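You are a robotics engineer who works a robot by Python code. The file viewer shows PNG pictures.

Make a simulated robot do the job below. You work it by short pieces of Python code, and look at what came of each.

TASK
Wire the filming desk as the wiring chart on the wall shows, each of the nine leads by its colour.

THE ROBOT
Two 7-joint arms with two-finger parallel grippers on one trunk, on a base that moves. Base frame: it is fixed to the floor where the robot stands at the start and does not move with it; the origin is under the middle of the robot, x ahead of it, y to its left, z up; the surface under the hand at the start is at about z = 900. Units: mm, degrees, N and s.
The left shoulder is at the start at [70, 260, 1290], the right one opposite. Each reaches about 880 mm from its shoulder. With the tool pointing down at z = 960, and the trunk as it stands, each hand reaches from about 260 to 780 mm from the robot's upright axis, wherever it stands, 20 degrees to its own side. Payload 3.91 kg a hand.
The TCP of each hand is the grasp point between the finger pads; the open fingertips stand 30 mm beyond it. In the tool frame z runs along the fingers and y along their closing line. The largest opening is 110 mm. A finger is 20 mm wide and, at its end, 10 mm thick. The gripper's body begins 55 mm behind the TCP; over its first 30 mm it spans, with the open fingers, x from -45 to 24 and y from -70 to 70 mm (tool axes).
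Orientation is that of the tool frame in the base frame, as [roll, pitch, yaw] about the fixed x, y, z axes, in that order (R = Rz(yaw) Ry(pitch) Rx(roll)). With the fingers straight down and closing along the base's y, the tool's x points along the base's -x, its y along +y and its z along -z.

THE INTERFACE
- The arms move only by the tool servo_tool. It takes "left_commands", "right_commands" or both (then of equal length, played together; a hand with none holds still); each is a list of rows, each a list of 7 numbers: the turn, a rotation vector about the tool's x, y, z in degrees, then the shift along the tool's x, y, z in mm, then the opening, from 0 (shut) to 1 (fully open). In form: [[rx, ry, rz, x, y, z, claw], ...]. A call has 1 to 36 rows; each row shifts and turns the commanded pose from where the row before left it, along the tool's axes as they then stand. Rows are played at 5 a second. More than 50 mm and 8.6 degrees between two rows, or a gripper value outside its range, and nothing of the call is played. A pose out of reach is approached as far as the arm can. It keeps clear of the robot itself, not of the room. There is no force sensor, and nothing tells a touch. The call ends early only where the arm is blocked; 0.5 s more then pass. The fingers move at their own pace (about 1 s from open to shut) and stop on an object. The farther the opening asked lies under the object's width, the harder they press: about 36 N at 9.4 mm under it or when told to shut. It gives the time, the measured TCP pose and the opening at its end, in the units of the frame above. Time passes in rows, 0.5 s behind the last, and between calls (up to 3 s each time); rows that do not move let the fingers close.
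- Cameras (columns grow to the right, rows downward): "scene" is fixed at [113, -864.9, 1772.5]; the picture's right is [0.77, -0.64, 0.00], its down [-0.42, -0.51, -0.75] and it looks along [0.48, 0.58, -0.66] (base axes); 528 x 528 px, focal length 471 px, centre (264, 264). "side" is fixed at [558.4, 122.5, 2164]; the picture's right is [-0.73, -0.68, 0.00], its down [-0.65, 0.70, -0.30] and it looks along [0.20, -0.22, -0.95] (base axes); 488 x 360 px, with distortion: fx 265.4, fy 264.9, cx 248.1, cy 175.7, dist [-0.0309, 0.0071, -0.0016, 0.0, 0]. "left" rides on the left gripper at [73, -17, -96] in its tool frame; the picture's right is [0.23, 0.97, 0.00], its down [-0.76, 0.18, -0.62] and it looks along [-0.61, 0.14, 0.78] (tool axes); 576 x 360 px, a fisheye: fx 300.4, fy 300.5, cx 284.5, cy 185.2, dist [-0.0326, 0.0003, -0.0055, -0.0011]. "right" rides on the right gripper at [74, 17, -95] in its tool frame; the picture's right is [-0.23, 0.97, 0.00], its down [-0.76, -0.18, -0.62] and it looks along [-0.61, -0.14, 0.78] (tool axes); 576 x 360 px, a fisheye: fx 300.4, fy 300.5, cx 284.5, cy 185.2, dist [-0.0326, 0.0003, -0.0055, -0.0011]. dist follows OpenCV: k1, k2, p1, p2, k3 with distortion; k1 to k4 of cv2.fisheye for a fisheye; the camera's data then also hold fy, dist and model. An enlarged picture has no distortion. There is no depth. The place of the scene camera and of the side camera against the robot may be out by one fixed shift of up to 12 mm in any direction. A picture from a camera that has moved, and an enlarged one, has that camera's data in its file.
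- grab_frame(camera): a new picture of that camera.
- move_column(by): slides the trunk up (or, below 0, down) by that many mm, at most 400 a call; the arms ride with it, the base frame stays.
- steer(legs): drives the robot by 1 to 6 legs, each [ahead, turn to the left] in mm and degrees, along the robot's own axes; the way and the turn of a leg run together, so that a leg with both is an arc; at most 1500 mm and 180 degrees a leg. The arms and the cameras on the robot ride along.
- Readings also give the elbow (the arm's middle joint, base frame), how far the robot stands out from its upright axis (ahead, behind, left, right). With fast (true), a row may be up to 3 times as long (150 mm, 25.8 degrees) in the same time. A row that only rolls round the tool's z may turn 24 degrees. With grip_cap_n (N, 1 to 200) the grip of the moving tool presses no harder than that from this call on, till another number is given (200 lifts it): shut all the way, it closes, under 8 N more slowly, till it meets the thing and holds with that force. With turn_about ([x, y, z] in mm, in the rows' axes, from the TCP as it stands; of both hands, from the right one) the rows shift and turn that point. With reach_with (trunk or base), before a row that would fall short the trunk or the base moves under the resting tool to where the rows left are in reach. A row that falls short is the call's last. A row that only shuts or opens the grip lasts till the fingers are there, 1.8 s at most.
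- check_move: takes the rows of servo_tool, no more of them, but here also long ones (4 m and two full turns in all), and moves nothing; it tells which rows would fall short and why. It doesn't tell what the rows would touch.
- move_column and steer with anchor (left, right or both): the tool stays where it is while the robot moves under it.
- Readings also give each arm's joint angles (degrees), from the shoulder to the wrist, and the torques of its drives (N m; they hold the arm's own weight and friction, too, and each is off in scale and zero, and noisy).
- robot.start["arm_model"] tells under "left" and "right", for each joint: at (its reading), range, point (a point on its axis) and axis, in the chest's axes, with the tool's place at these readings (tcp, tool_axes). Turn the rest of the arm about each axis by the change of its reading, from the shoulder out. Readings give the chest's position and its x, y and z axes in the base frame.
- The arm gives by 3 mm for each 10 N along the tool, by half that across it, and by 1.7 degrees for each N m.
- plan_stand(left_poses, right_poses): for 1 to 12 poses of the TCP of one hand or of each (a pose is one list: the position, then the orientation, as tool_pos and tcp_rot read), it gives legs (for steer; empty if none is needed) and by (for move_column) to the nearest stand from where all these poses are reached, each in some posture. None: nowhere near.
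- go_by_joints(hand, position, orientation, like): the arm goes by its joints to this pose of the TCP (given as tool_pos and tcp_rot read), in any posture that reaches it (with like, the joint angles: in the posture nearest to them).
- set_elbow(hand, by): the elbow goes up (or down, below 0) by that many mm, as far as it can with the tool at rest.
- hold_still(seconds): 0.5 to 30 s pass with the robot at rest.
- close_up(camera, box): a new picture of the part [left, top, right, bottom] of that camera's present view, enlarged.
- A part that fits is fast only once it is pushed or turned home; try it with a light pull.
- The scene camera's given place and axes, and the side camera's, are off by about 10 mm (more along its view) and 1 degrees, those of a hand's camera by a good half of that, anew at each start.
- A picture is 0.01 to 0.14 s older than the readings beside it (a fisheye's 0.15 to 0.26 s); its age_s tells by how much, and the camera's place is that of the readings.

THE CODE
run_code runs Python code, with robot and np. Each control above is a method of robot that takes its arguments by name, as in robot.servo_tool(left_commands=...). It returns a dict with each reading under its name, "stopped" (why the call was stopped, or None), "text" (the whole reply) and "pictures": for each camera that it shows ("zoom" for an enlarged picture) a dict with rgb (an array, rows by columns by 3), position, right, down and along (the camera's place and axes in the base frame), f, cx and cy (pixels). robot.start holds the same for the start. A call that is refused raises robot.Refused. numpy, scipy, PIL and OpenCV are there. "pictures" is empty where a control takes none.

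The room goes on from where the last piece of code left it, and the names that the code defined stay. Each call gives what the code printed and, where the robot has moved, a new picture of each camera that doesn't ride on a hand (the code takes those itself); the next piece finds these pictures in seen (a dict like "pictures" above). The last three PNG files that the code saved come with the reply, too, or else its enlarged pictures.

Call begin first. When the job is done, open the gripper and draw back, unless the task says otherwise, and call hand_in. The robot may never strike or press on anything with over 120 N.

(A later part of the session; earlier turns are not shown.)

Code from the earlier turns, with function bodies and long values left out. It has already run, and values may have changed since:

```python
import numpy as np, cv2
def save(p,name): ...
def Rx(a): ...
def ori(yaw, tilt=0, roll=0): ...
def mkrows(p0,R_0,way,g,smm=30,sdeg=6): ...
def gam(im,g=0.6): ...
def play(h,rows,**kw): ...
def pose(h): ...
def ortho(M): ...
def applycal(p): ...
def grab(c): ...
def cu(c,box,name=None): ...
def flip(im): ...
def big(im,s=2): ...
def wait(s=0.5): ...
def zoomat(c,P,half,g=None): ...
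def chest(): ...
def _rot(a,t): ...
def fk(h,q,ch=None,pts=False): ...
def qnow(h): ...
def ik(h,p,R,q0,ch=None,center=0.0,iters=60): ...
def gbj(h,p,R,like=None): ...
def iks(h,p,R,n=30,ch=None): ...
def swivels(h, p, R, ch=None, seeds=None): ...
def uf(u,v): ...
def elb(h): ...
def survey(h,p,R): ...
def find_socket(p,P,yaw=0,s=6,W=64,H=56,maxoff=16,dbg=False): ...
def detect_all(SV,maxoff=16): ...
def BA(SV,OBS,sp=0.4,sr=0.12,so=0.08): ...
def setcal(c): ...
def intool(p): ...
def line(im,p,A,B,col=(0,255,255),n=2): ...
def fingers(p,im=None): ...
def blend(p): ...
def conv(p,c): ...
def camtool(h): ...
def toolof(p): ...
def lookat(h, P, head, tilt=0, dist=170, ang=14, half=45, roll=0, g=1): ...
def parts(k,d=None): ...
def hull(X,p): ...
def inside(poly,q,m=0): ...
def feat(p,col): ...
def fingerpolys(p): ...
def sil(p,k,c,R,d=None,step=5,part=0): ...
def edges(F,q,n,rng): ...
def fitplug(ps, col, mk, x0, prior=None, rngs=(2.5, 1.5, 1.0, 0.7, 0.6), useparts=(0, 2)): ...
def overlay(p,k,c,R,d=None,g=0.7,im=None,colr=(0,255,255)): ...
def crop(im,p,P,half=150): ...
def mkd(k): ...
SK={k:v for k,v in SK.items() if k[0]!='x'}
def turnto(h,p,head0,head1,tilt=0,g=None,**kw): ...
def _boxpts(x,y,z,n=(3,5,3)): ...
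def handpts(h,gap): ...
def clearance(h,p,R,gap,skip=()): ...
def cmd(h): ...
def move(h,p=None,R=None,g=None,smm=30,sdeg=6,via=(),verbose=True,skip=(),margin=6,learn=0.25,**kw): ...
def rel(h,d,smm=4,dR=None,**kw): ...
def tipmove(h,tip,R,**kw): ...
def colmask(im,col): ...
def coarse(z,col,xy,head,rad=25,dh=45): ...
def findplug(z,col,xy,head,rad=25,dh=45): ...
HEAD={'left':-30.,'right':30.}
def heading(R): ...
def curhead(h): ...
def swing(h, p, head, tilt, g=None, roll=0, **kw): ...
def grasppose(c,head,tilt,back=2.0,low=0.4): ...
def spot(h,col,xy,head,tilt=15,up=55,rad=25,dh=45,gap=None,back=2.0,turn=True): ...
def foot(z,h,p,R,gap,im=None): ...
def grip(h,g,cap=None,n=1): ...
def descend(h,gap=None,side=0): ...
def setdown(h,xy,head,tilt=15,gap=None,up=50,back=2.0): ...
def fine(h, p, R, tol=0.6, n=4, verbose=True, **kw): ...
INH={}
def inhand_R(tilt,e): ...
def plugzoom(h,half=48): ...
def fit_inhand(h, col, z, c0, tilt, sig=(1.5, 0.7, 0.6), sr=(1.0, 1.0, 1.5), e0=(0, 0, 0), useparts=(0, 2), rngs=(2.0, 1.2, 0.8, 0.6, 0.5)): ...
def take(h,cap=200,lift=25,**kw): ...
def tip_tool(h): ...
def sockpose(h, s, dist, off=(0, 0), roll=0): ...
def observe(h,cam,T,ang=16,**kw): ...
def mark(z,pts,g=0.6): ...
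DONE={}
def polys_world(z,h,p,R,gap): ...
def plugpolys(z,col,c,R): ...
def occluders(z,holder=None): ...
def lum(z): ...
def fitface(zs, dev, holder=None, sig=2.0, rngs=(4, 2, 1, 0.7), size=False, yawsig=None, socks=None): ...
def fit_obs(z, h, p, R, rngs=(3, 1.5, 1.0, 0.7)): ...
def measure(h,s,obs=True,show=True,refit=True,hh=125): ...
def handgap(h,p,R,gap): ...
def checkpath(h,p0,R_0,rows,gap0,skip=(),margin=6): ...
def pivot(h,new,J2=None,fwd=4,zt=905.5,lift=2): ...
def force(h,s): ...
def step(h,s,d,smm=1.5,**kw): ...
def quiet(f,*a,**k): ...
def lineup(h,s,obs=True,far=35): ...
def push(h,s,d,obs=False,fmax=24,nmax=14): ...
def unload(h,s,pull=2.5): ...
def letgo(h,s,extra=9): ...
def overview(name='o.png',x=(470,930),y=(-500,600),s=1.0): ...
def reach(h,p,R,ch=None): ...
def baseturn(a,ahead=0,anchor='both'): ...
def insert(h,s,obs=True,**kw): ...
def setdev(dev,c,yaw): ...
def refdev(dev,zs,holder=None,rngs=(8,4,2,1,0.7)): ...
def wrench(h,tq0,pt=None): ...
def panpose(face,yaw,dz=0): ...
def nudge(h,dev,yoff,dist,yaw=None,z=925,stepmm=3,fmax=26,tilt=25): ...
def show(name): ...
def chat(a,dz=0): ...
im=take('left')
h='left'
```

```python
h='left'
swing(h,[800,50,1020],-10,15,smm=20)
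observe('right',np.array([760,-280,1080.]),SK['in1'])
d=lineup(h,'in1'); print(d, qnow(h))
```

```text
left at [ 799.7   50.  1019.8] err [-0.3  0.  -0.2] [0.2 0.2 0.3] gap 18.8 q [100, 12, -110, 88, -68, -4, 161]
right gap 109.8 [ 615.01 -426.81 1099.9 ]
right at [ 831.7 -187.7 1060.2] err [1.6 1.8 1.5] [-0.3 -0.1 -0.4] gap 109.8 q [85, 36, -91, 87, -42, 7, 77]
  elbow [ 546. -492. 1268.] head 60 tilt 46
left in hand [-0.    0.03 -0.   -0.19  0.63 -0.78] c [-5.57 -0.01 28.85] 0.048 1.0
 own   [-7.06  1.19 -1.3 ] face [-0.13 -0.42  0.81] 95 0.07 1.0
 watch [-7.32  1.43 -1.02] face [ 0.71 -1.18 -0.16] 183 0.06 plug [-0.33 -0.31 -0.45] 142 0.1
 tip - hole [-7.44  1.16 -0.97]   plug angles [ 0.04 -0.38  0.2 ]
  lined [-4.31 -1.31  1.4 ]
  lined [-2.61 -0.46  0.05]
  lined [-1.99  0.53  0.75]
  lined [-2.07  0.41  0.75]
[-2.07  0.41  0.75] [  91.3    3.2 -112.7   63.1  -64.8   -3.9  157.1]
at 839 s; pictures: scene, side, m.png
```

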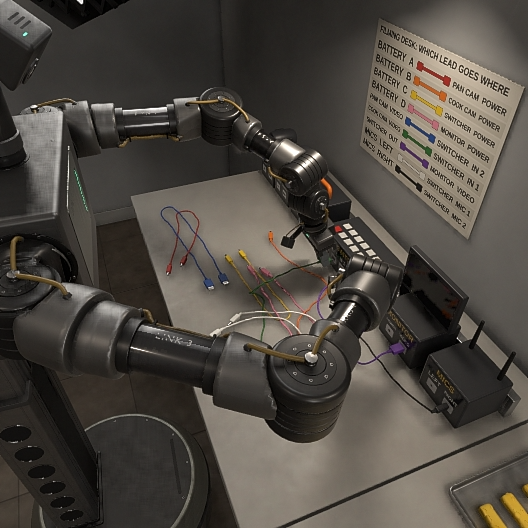

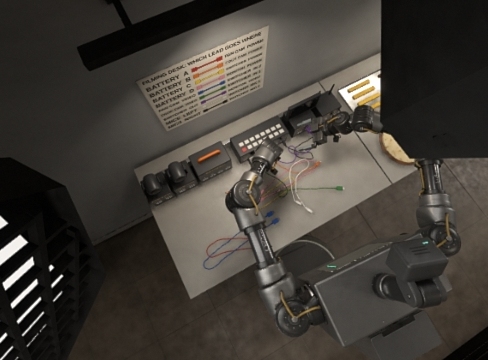

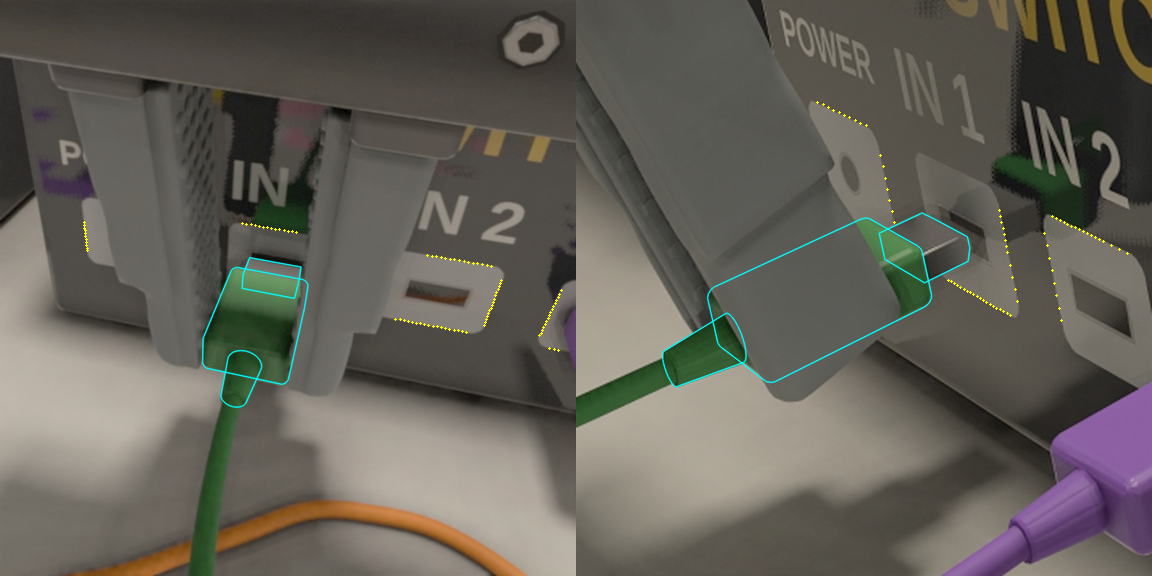

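```python
h='left'; s='in1'
d,ok=push(h,s,d); print('seated' if ok else 'NOT seated')
d=measure(h,s,obs=True,refit=False)
```

```text
push [ 0.5   0.15 -0.01] F [ 0.9 -0.1 -2.3]
  push [ 2.25 -0.12 -0.04] F [ 3.9 -0.2 -1. ]
  push [ 3.73  0.11 -0.03] F [ 6.7  1.3 -0.2]
  push [ 4.5   0.14 -0.02] F [ 9.1  1.  -0.5]
  push [8.4  0.11 0.06] F [ 8.2  0.2 -1.6]
  push [8.92 0.09 0.04] F [11.3 -0.3 -0.6]
  push [8.94 0.11 0.05] F [14.8 -0.8 -0.9]
seated
 own   [ 9.36  0.16 -0.24] face [1.05 0.46 0.32] 108 0.06 1.0
 watch [9.07 0.57 0.34] face [ 1.25 -0.23  0.78] 88 0.02 plug [-0.43 -0.64 -1.25] 123 0.11
 tip - hole [8.78 0.11 0.36]   plug angles [-0.05  0.64  0.26]
at 849 s; pictures: scene, side, m.png
```

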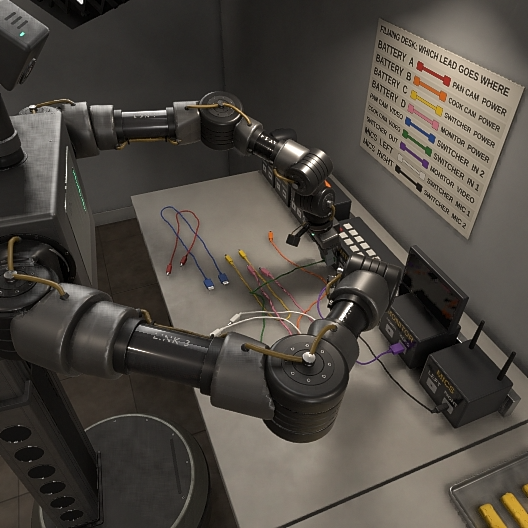

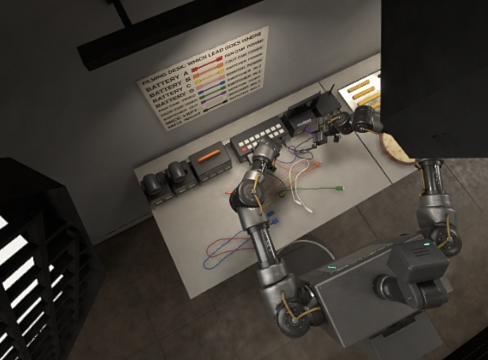

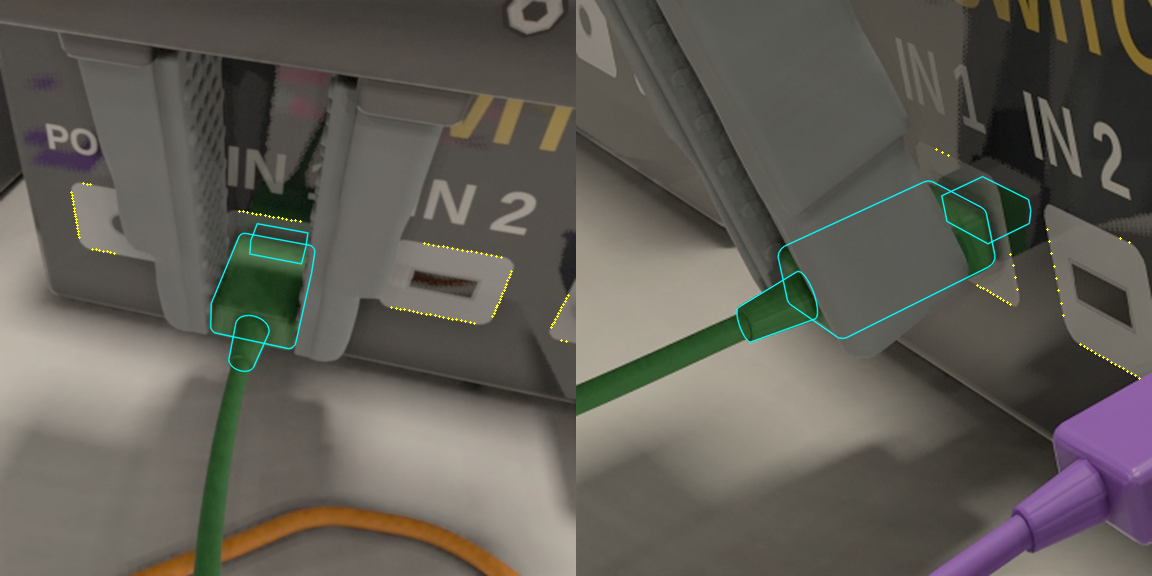

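```python
d2=unload(h,s); print(d2)
if d2[0]>d[0]-0.7:
    letgo(h,s)
    swing('left',[740,300,1100],-40,15)
    swing('right',[720,-380,1100],120,15)
z=overview(); print(DONE)
```

```text
pulled [8.67 0.15 0.48] F [-4.3  0.4  2.2]
[8.67 0.15 0.48]
left at [ 739.5  299.6 1101.6] err [-0.5 -0.4  1.6] [-0.1 -0.  -0. ] gap 28.5 q [112, 55, -108, 112, -71, 6, 112]
right at [ 720.8 -379.8 1101. ] err [0.8 0.2 1. ] [-0.2 -0.   0. ] gap 109.8 q [114, 37, -122, 82, -73, 36, 8]
{'R': 'black', 'mic2': 'black', 'monV': 'purple', 'out': 'purple', 'in1': 'green'}
at 859 s; pictures: scene, side, o.png
```

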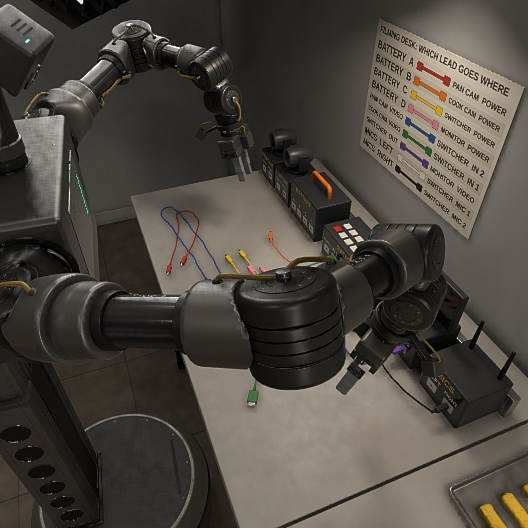

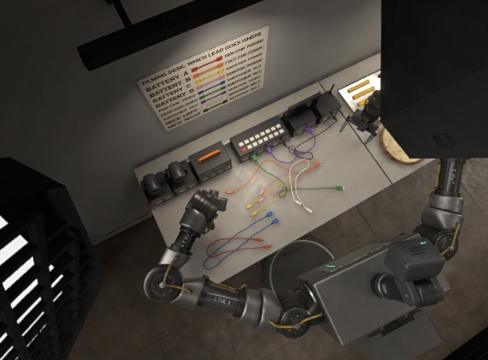

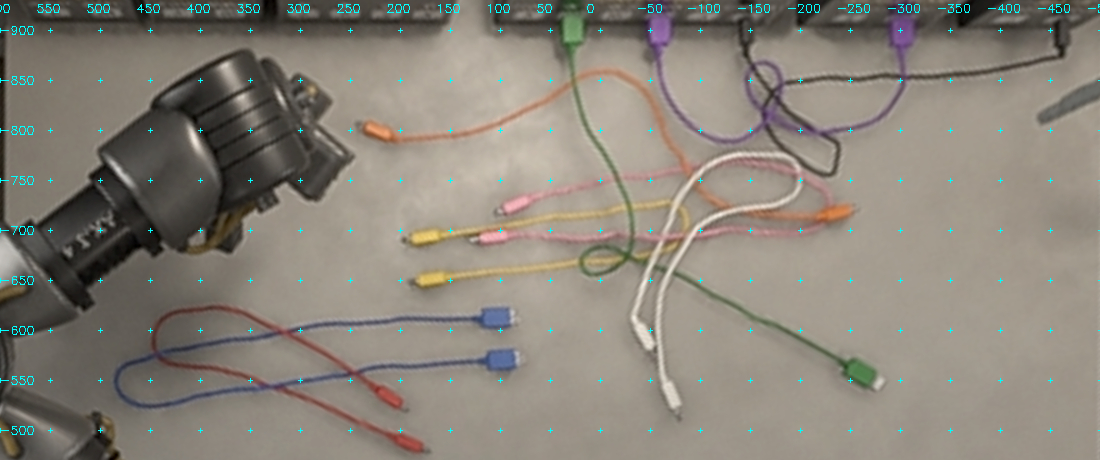

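```python
c,C=chest()
for xy,hd in(((535,-70),195),((597,-45),205)):
    p,R=grasppose([*xy,905],hd,15)
    for a in(-4,3,10): print(xy,a,reach('right',p,R,chat(a)))
R=ori(0,15)
for s in('L','mic1'):
    p=SK[s]-30*R[:,2]+[-15,0,0]
    for a in(-4,3,10): print(s,a,reach('right',p,R,chat(a)))
```

```text
(535, -70) -4 [(-140, 7, 366), (-125, 18, 360), (-110, 11, 356)]
(535, -70) 3 [(-140, 7, 369), (-125, 22, 365), (-110, 12, 362)]
(535, -70) 10 [(-140, 7, 12), (-125, 21, 10), (-110, 12, 8)]
(597, -45) -4 [(-140, 6, 349), (-125, 13, 341), (-110, 7, 334)]
(597, -45) 3 [(-140, 7, 353), (-125, 22, 346), (-110, 9, 341)]
(597, -45) 10 [(-140, 7, 356), (-125, 22, 351), (-110, 10, 347)]
L -4 [(-140, 7, 135), (-125, 22, 126), (-110, 23, 117), (-95, 16, 109), (-80, 10, 102), (-65, 6, 95), (-50, 3, 89), (-35, 1, 83), (-20, 0, 76), (-5, 1, 69), (10, 6, 57)]
L 3 [(-140, 7, 136), (-125, 22, 128), (-110, 23, 121), (-95, 16, 115), (-80, 9, 110), (-65, 4, 104)]
L 10 [(-140, 7, 135), (-125, 22, 129), (-110, 23, 124), (-95, 16, 119), (-80, 10, 115), (-65, 4, 111)]
mic1 -4 [(-140, 7, 163), (-125, 16, 150), (-110, 17, 139), (-95, 12, 130), (-80, 8, 122), (-65, 5, 114), (-50, 5, 107), (-35, 6, 99), (-20, 10, 89)]
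mic1 3 [(-140, 7, 167), (-125, 22, 157), (-110, 18, 149), (-95, 10, 141), (-80, 3, 134)]
mic1 10 [(-140, 7, 170), (-125, 22, 162), (-110, 18, 155), (-95, 9, 149), (-80, 1, 144)]
at 859 s; pictures: none, as the robot has not moved
```

```python
baseturn(5,anchor=None)
im=spot('right','white',(535,-70),195); save(im,'a.png')
```

```text
base None [ 191.    2. 1290.] heading 0.3 [array([-29.,  48.,  -2.]), array([32., 49.,  0.])] [ 490.  555. 1372.] [ 559. -467. 1403.] []
right at [528.6 -70.  986.5] err [-1.3  1.4 -0.5] [ 0.1 -0.3 -0.1] gap 49.3 q [100, 6, -113, 121, -64, 12, 8]
white coarse [  1.19 531.   -72.   202.  ] fit [532.31 -71.78 202.83] 0.041 1.0
at 864 s; pictures: scene, side, a.png
```

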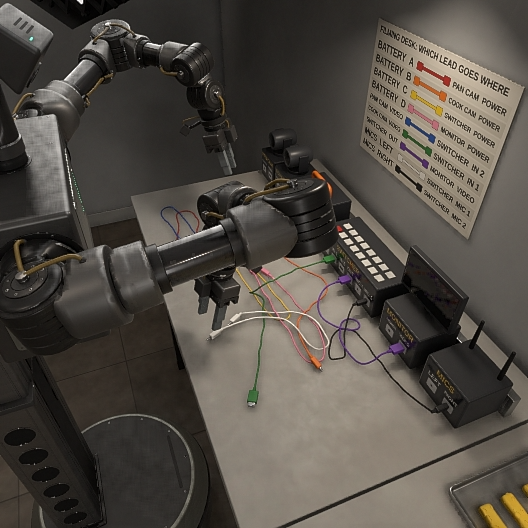

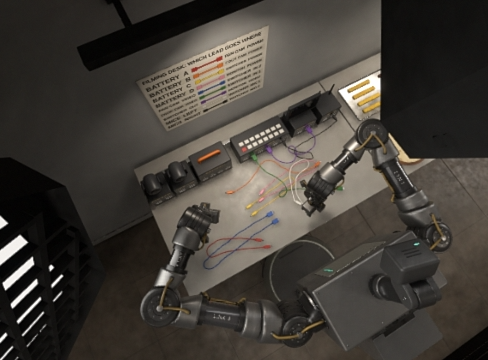

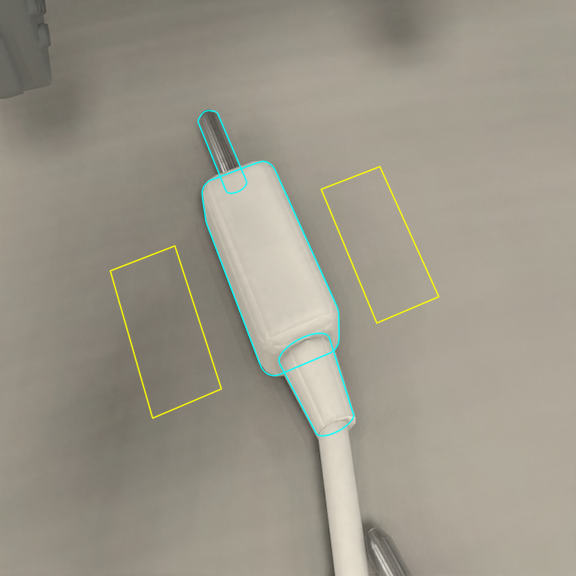

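```python
h='right'
swing('left',[720,260,1100],-60,15)
im=take(h); save(im,'a.png')
swing(h,[590,-130,1080],200,15,smm=20)
swing(h,[690,-240,1170],110,15,smm=20)
swing(h,[760,-360,1110],5,15,smm=20)
z=overview()
```

```text
left at [ 718.   259.6 1099.8] err [-2.  -0.4 -0.2] [ 0.3 -0.1  0.1] gap 28.5 q [110, 44, -107, 110, -67, 11, 97]
right gap 24.2 [528.97 -72.61 986.8 ]
right at [542.  -68.4 931.6] err [ 0.7 -0.4 -0.4] [ 0.3 -0.1 -0.2] gap 24.2 q [94, 2, -118, 113, -63, 8, -4]
right gap 11.4 [541.33 -68.89 930.8 ]
right gap 10.8 [541.56 -68.92 930.8 ]
right in hand [-0.01  0.32  0.1   0.01 -0.3  -0.15] c [-2.65  0.32 26.9 ] 0.067 0.99
right in hand [ 0.03  0.04  0.06  0.1  -0.46 -0.27] c [-2.7   0.36 26.85] 0.059 1.0
right at [ 591.6 -130.  1080.1] err [1.6 0.  0.1] [ 0.2 -0.   0.2] gap 10.8 q [114, 15, -113, 118, -67, 28, -10]
right at [ 692.4 -237.8 1169.4] err [ 2.4  2.2 -0.6] [-0.1 -0.   0.1] gap 10.8 q [122, 39, -112, 105, -70, 33, 49]
right at [ 760.4 -359.4 1109.8] err [ 0.4  0.6 -0.2] [-0.3 -0.2 -0.1] gap 10.8 q [115, 48, -112, 103, -73, 3, 140]
at 881 s; pictures: scene, side, a.png, o.png
```

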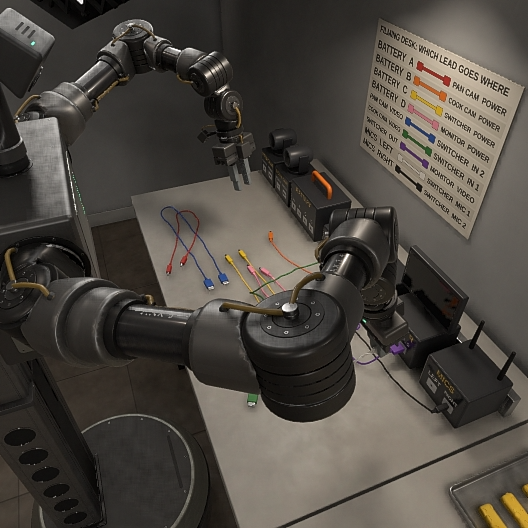

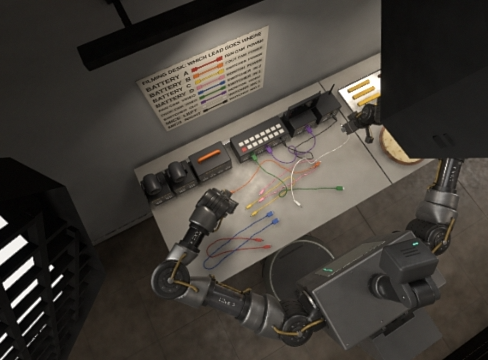

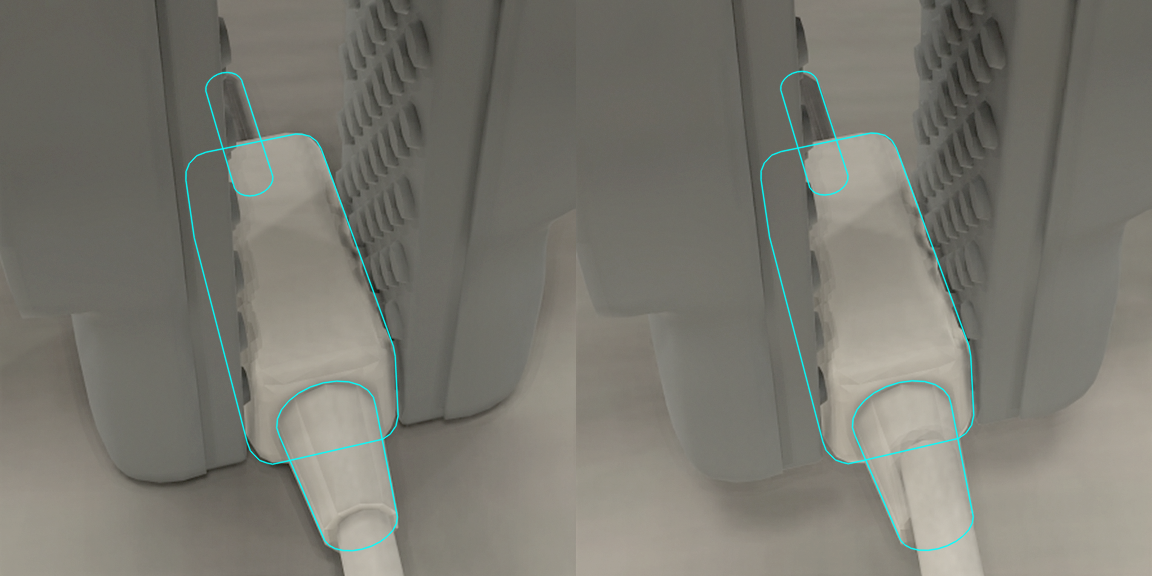

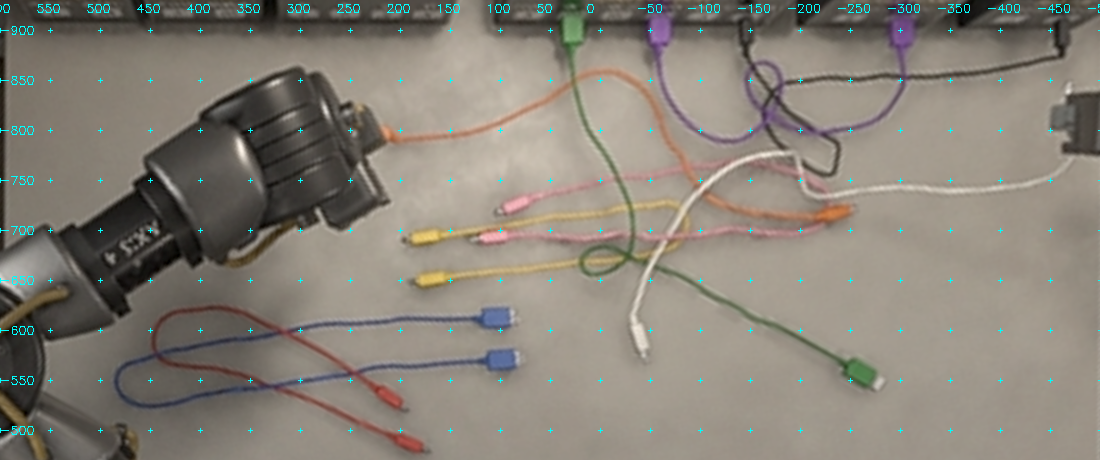

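```python
h='right'
swing(h,[810,-385,1010],0,15,smm=20)
baseturn(-5,anchor='right')
observe('left',np.array([770,-20,1090.]),SK['L'])
print(insert(h,'L'))
```

```text
right at [ 810.7 -387.1 1009.8] err [ 0.7 -2.1 -0.2] [-0.1  0.1  0.2] gap 10.8 q [100, 45, -114, 86, -62, -2, 132]
base None [ 190.   -0. 1294.] heading -4.7 [array([ 21., -46.,   0.]), array([-0., -0.,  0.])] [ 579.  469. 1382.] [ 540. -492. 1328.] []
left gap 109.5 [ 739.51  212.74 1100.4 ]
left at [ 831.3 -115.6 1077.6] err [ 0.4 -1.4 -0.4] [ 0.1 -0.  -0.2] gap 109.5 q [91, 12, -99, 82, -36, -6, 99]
  elbow [ 660.  275. 1295.] head -64 tilt 47
right in hand [-0.01 -0.02  0.    0.22 -0.53 -0.29] c [-2.69  0.34 26.85] 0.07 1.0
 own   [-9.91 -0.06  0.12] face [ 0.55 -1.15  0.82] 24 0.01 1.0
 watch [-9.71 -0.35  0.98] face [ 0.16 -0.82  1.01] 120 0.16 plug [-0.1  -0.93 -2.23] 160 0.1
 tip - hole [-9.96 -0.27  0.64]   plug angles [ 0.06 -0.03 -0.26]
  lined [-2.22  0.54 -2.74]
  lined [-2.68 -0.55  1.26]
  lined [-2.37  1.28  0.28]
  lined [-2.43  0.02  0.84]
  push [ 0.23  0.76 -0.04] F [ 0.4  0.2 -0.8]
  push [ 3.1  -0.34 -0.17] F [1.2 2.6 0.3]
  push [ 4.23 -0.18 -0.  ] F [ 3.6  2.4 -1. ]
  push [ 7.47 -0.3   0.  ] F [4.6 0.7 0.9]
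  push [8.17 0.14 0.45] F [6.5 0.7 2.1]
  push [10.17 -0.24 -0.08] F [11.1  0.2  0.4]
  push [13.48  0.16  0.4 ] F [10.1  0.2  0.8]
  push [13.5   0.06  0.2 ] F [15.2 -1.9 -0.8]
seated
  final [13.36  0.09  0.68]
  pulled [13.38  0.14  0.83] F [-2.2  1.6  1.7]
True
at 914 s; pictures: scene, side, m.png
```

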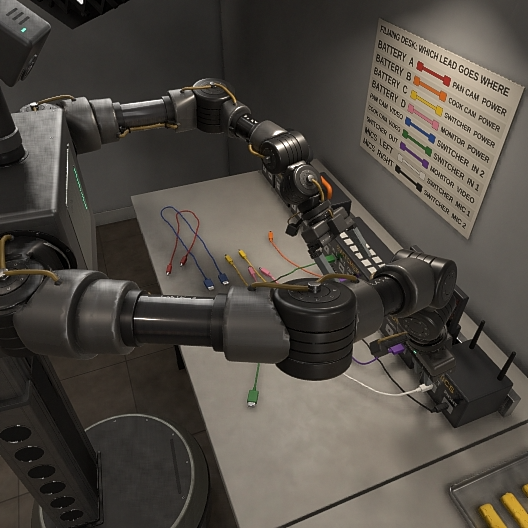

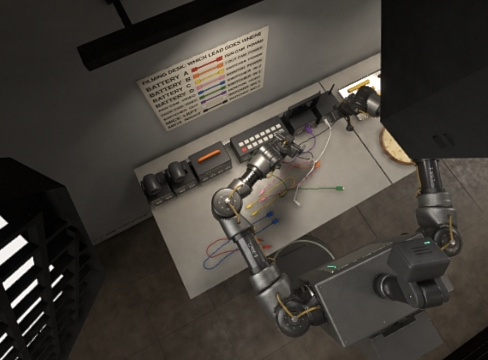

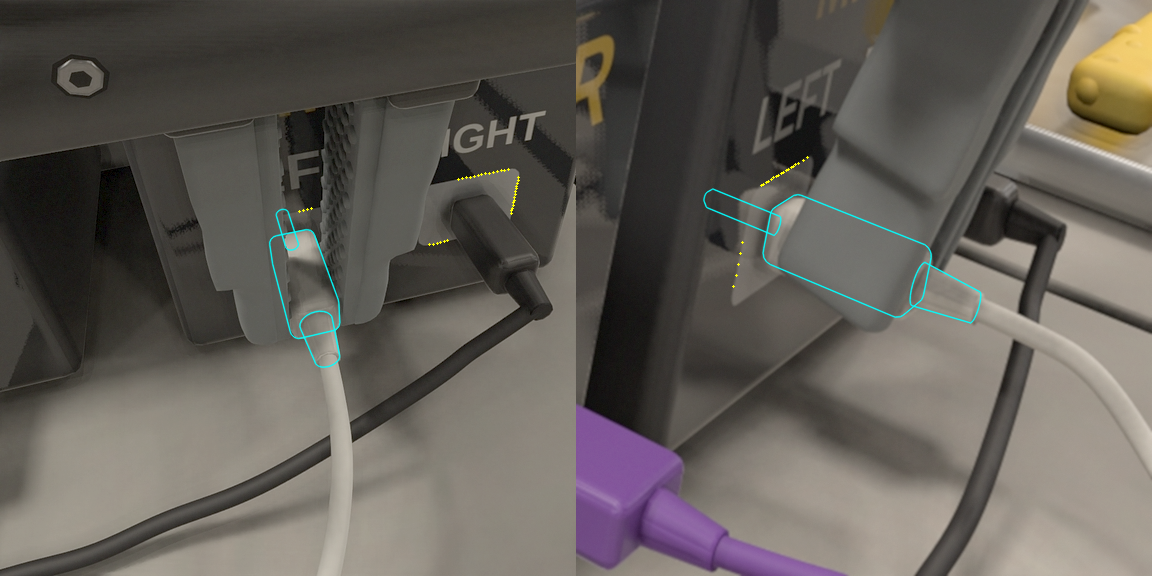

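```python
swing('left',[760,200,1120],-60,20)
swing('right',[720,-380,1100],120,15)
baseturn(6,anchor=None)
z=overview()
zz=zoomat('side',[720,-110,905],30); save(gam(zz,0.8),'c.png')
```

```text
left at [ 757.5  196.3 1122.2] err [-2.5 -3.7  2.2] [-0.3  0.1  0.1] gap 109.5 q [109, 45, -104, 108, -65, 9, 101]
right at [ 720.  -380.1 1098.3] err [ 0.  -0.1 -1.7] [0.2 0.1 0. ] gap 20.6 q [115, 37, -127, 83, -68, 37, 10]
base None [ 192.    1. 1294.] heading 1.2 [array([-24.,  61.,  -2.]), array([36., 57.,  2.])] [ 527.  511. 1380.] [ 571. -456. 1409.] []
at 921 s; pictures: scene, side, o.png, c.png
```

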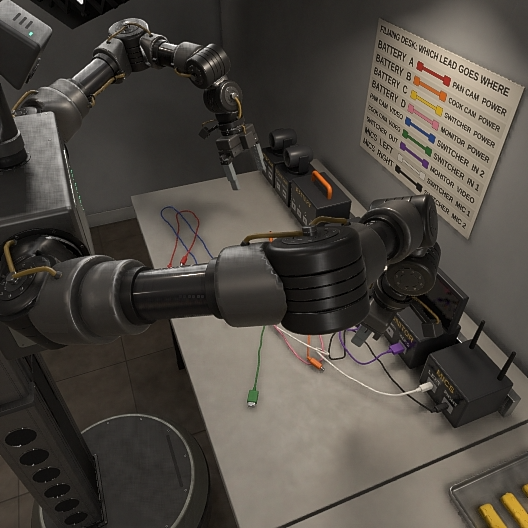

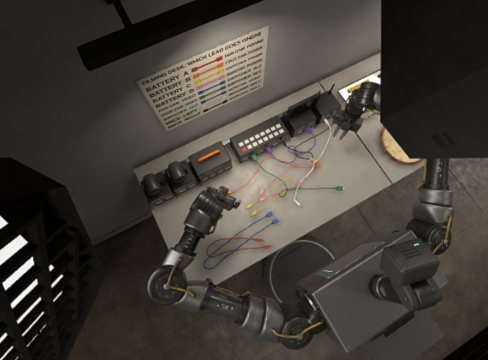

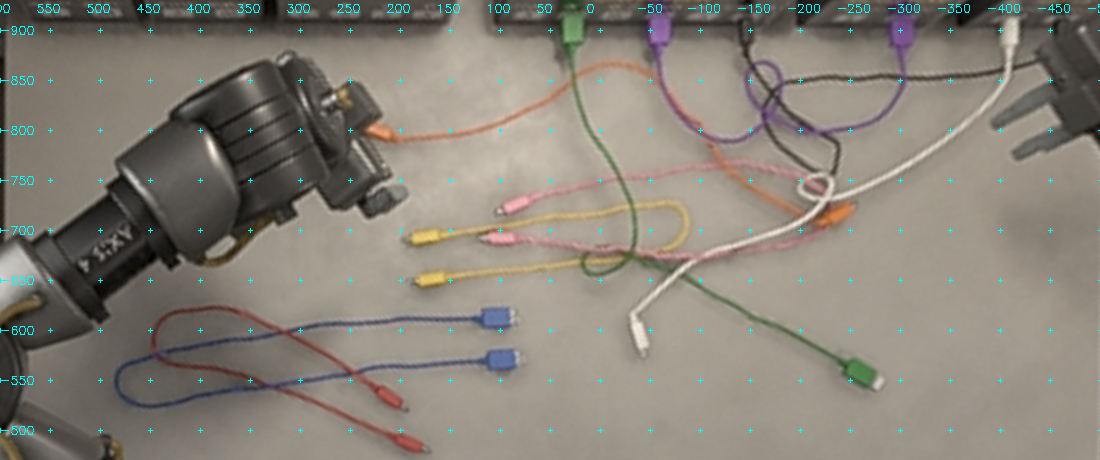

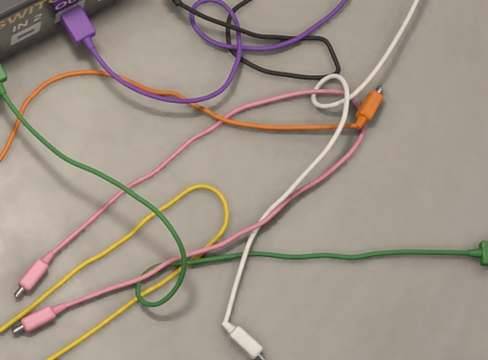

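```python
zz=zoomat('side',[670,-20,905],10); save(gam(zz,0.8),'a.png')
zz=zoomat('side',[735,-215,905],10); save(gam(zz,0.8),'b.png')
zz=zoomat('scene',[735,-215,905],22); save(gam(zz,0.8),'c.png')
```

```text
at 921 s; pictures: a.png, b.png, c.png
```

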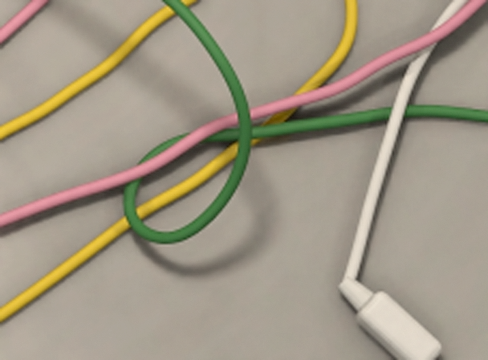

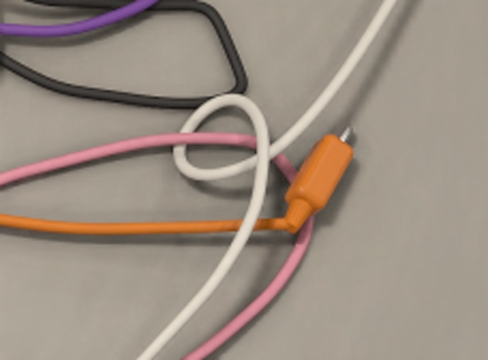

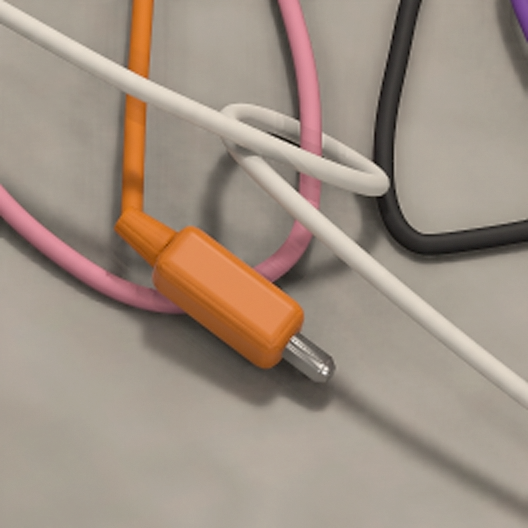

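```python
c,C=chest()
p,R=grasppose([593,-38,905],-160,15)
for a in(-4,-10,-15): print('pick',a,reach('left',p,R,chat(a)))
R=ori(0,15); p=SK['mic1']-30*R[:,2]+[-15,0,0]
for a in(-10,-15,-20): print('mic1',a,reach('left',p,R,chat(a)))
p=SK['monP']-30*R[:,2]+[-15,0,0]
for a in(-20,-25,-30): print('monP',a,reach('left',p,R,chat(a)))
```

```text
pick -4 [(-140, 7, 42), (-125, 20, 34), (-110, 20, 27), (-95, 5, 22)]
pick -10 [(-140, 7, 43), (-125, 22, 37), (-110, 21, 32), (-95, 6, 28)]
pick -15 [(-140, 7, 45), (-125, 22, 40), (-110, 21, 36), (-95, 7, 32)]
mic1 -10 [(-140, 7, 173), (-125, 10, 160), (-110, 10, 148), (-95, 10, 138), (-80, 8, 130), (-65, 8, 123), (-50, 9, 116), (-35, 12, 108), (-20, 11, 94)]
mic1 -15 [(-140, 7, 179), (-125, 19, 168), (-110, 15, 158), (-95, 8, 150), (-80, 3, 142), (-65, 1, 136), (-20, 1, 113)]
mic1 -20 [(-140, 7, 182), (-125, 22, 173), (-110, 15, 164), (-95, 7, 157), (-80, 0, 151)]
monP -20 []
monP -25 [(-140, 6, 170), (-50, 1, 111), (-35, 14, 108), (-20, 14, 93)]
monP -30 [(-140, 7, 183), (-125, 19, 170), (-110, 12, 160), (-95, 8, 151), (-80, 6, 144), (-65, 5, 137), (-50, 5, 131), (-35, 7, 124), (-20, 12, 114)]
at 921 s; pictures: none, as the robot has not moved
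```

```python
swing('right',[700,-380,1120],100,15)
baseturn(-15,anchor=None)
im=spot('left','white',(593,-38),-160); save(im,'a.png')
```

```text
right at [ 700.6 -378.9 1121. ] err [0.6 1.1 1. ] [ 0.1 -0.3  0.1] gap 20.6 q [121, 54, -121, 100, -72, 28, 36]
base None [ 191.    1. 1294.] heading -14.3 [array([  51., -154.,    0.]), array([-119., -121.,   -1.])] [ 652.  403. 1380.] [ 334. -605. 1403.] []
left at [586.2 -40.5 986.6] err [-1.8 -0.7 -0.4] [ 0.  -0.1  0.1] gap 49.5 q [97, 14, -110, 114, -60, 10, 44]
white coarse [   1.18  589.    -43.   -161.  ] fit [ 590.4   -41.86 -162.58] 0.098 0.97
at 927 s; pictures: scene, side, a.png
```

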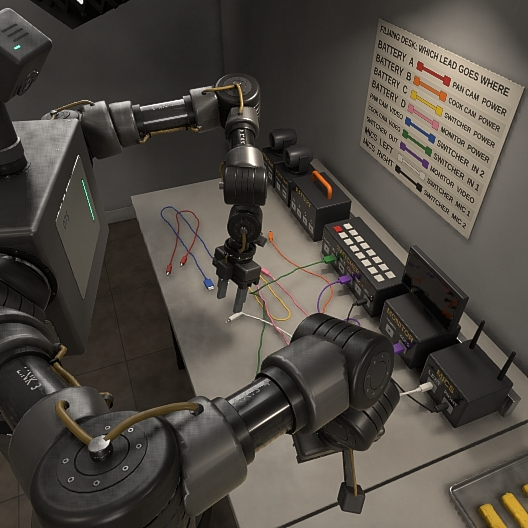

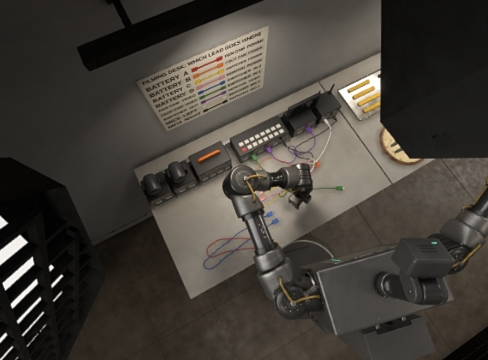

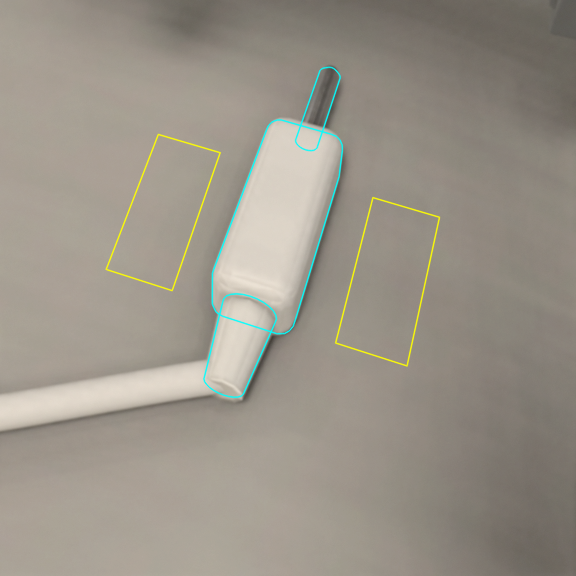

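```python
h='left'
im=take(h); save(im,'a.png')
swing(h,[640,-110,1060],-162,15,smm=15)
swing(h,[700,-160,1130],-130,15,smm=15)
zz=zoomat('scene',[720,-170,980],70); save(gam(zz,0.8),'b.png')
swing(h,[730,-150,1135],-20,15,smm=15)
zz=zoomat('scene',[720,-170,980],70); save(gam(zz,0.8),'c.png')
```

```text
left gap 23.7 [586.74 -40.41 986.2 ]
left at [601.1 -39.8 932.2] err [ 1.4 -0.9  0.2] [ 0.2 -0.   0.1] gap 23.7 q [91, 12, -114, 107, -59, 7, 35]
left gap 11.3 [599.27 -39.39 931.1 ]
left gap 10.7 [599.33 -39.58 931.1 ]
left in hand [-0.47  0.11  0.1   0.2  -0.38  0.13] c [-1.59  0.11 27.78] 0.092 1.0
left in hand [-0.01  0.04  0.06  0.29 -0.73  0.26] c [-1.59  0.15 27.72] 0.068 1.0
left at [ 639.3 -112.5 1062.6] err [-0.7 -2.5  2.6] [ 0.2 -0.3 -0. ] gap 10.7 q [105, 5, -107, 95, -64, 25, 35]
left at [ 699.1 -158.7 1130.3] err [-0.9  1.3  0.3] [-0.1 -0.  -0.2] gap 10.7 q [108, 2, -102, 79, -70, 28, 56]
left at [ 729.9 -148.5 1132.8] err [-0.1  1.5 -2.2] [-0.3  0.   0. ] gap 10.7 q [111, -1, -102, 87, -76, 7, 173]
at 941 s; pictures: scene, side, a.png, b.png, c.png
```

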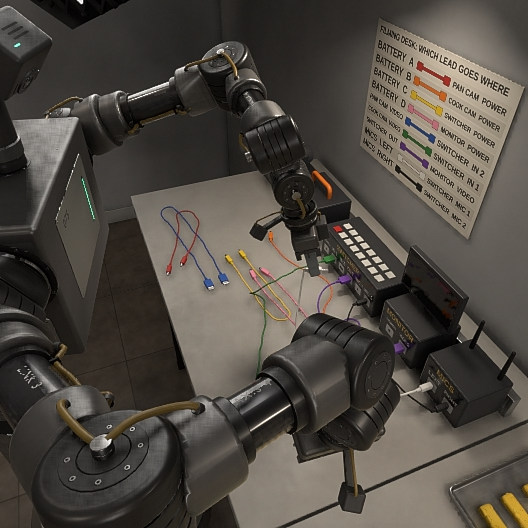

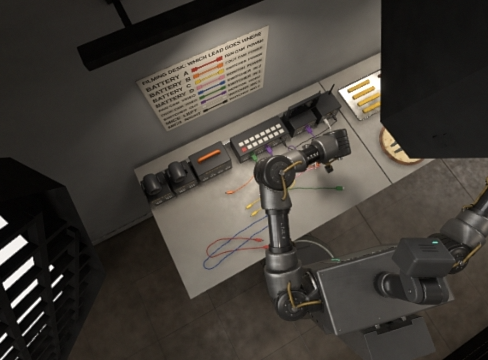

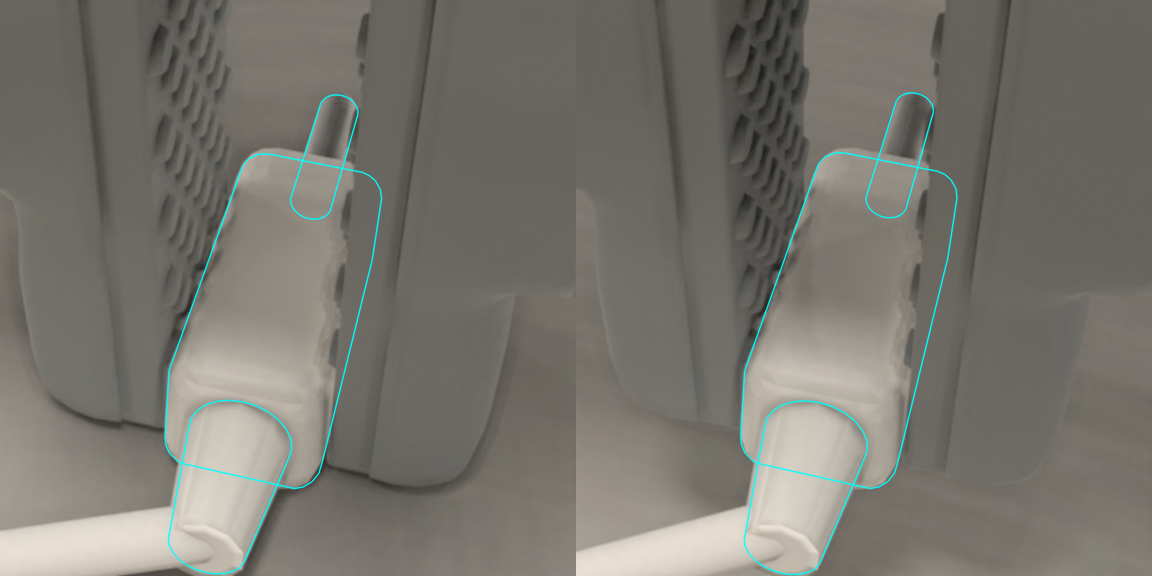

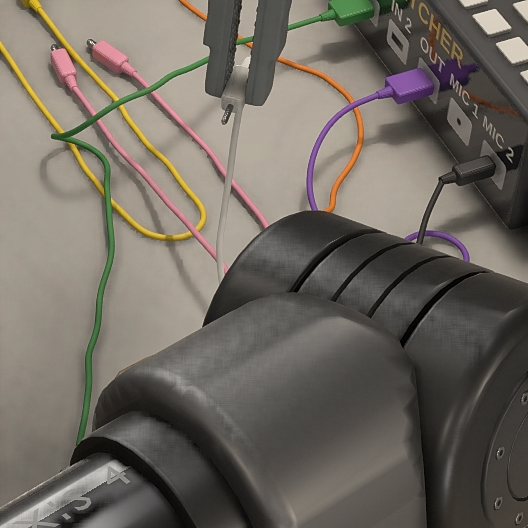

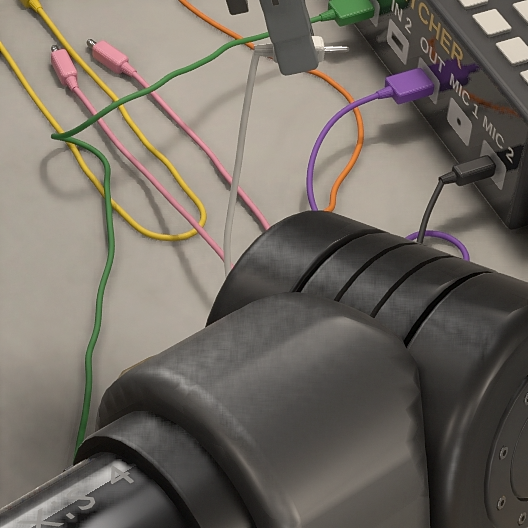

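```python
h='left'
swing(h,[800,-100,1040],-25,15,smm=15)
swing(h,[820,-90,1000],-5,15,smm=15)
observe('right',np.array([750,-410,1090.]),SK['mic1'])
g=grab('right'); save(gam(g,0.7),'b.png')
z=zoomat('right',[740,-200,905],80); save(flip(gam(z,0.7)),'c.png')
```

```text
left at [ 798.   -99.1 1041. ] err [-2.   0.9  1. ] [-0.   0.   0.1] gap 10.7 q [102, 6, -112, 82, -65, 1, 157]
left at [ 819.2  -89.1 1000.9] err [-0.8  0.9  0.9] [-0.3  0.  -0.1] gap 10.7 q [97, 3, -112, 73, -68, -2, 170]
right gap 109.8 [ 579.68 -501.16 1120.6 ]
right at [ 819.4 -317.7 1066.5] err [-2.6  3.7 -0.3] [-0.   0.1  0.4] gap 109.8 q [91, 31, -100, 71, -40, 26, 68]
  elbow [ 483. -518. 1291.] head 58 tilt 45
at 949 s; pictures: scene, side, b.png, c.png
```

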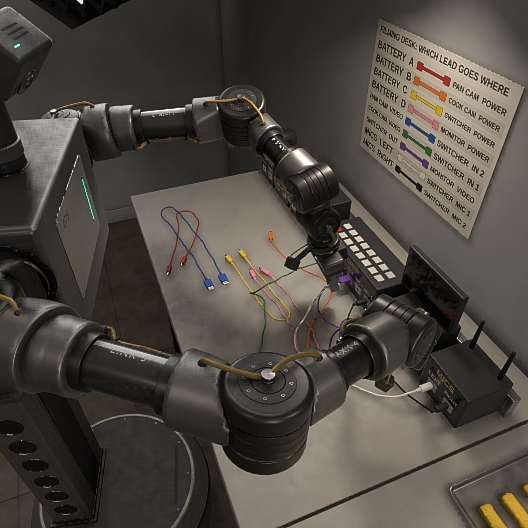

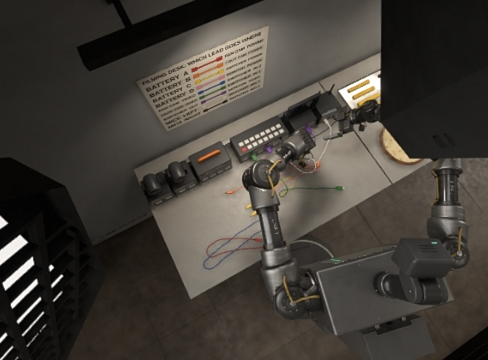

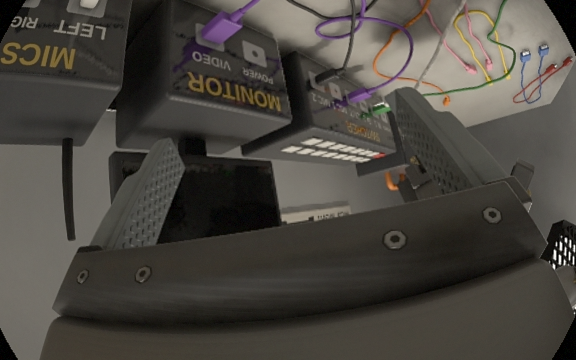

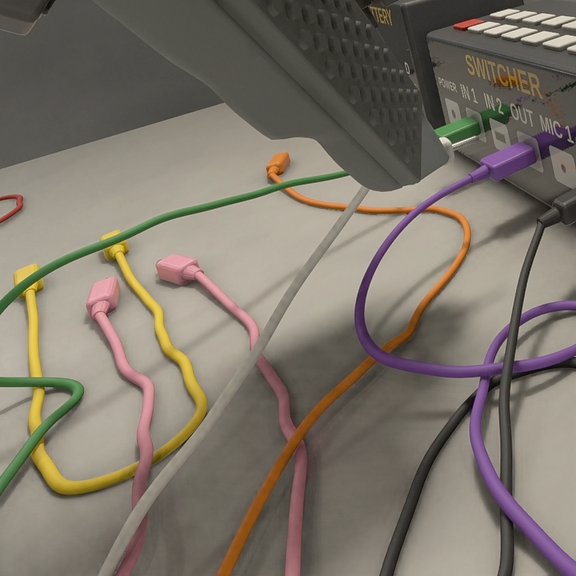

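```python
baseturn(2.5)
print(qnow('left'))
print(insert('left','mic1'))
```

```text
base None [ 191.   -0. 1294.] heading -11.7 [array([1., 0., 2.]), array([ 1., -2., -1.])] [ 674.  129. 1324.] [ 485. -527. 1294.] []
[  96.3   -0.9 -111.8   68.5  -68.3   -0.8  167.7]
left in hand [ 0.01  0.04  0.02  0.19 -0.86  0.27] c [-1.6   0.19 27.71] 0.104 1.0
 own   [-10.67  -0.5   -1.59] face [1.58 0.18 0.92] 92 0.06 1.0
 watch [-10.77  -0.39  -1.46] face [0.57 0.11 0.2 ] 164 0.02 plug [-0.13 -0.14  1.06] 155 0.22
 tip - hole [-10.83  -0.51  -1.44]   plug angles [-0.23  0.32 -0.11]
  lined [-3.24 -0.13  1.14]
  lined [-0.43  0.13 -0.51]
  lined [-1.99  0.23  0.52]
  push [ 0.52 -0.69  0.37] F [-0.4 -0.3  0. ]
  push [ 2.95  0.4  -0.29] F [ 1.9 -1.4 -0.8]
  push [ 4.5   0.41 -0.23] F [ 3.3 -1.3 -0.3]
  push [ 7.24  0.35 -0.25] F [ 3.  -1.5  2.5]
  push [ 8.85  0.32 -0.28] F [ 7.6 -3.3 -1. ]
  push [12.03  0.33 -0.32] F [ 8.4 -4.2 -1.2]
  push [13.76  0.32 -0.38] F [ 9.7 -4.3  1.2]
  push [13.77  0.32 -0.36] F [14.1 -4.1  1.2]
seated
  final [12.73  0.23  0.23]
  pulled [12.72  0.27  0.31] F [-1.8 -0.3  0.4]
True
at 973 s; pictures: scene, side, m.png
```

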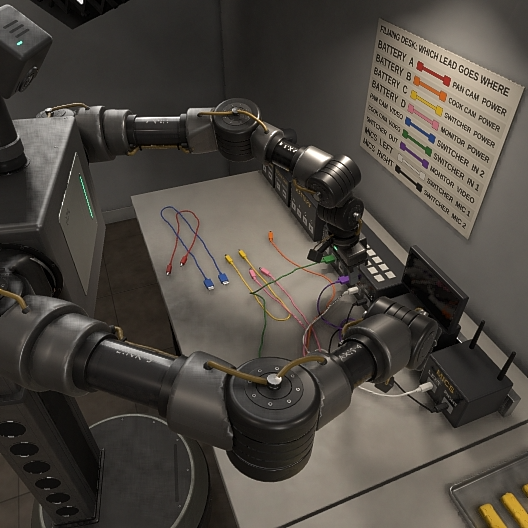

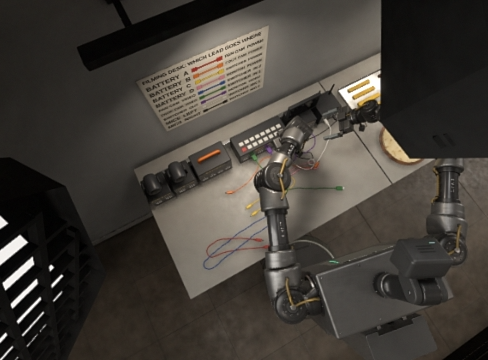

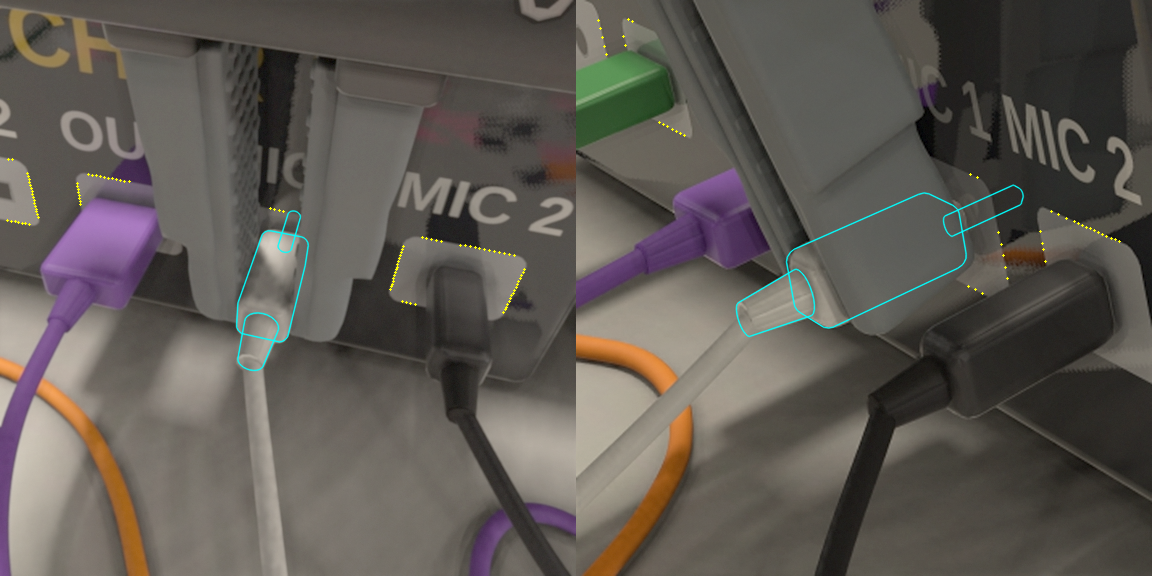

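```python
swing('left',[760,150,1120],-50,15)
z=zoomat('right',SK['mic1']+[-12,0,0],28); save(flip(gam(z,0.7)),'a.png')
swing('right',[680,-470,1130],100,15)
z=overview()
zz=zoomat('side',[740,-180,905],20); save(gam(zz,0.8),'c.png')
```

```text
left at [ 760.8  150.3 1117.2] err [ 0.8  0.3 -2.8] [ 0.2  0.1 -0. ] gap 20.8 q [112, 44, -106, 113, -70, 6, 122]
right at [ 680.7 -469.  1132.8] err [0.7 1.  2.8] [ 0.1 -0.5 -0. ] gap 109.8 q [119, 38, -129, 79, -69, 40, 18]
at 978 s; pictures: scene, side, a.png, o.png, c.png
```

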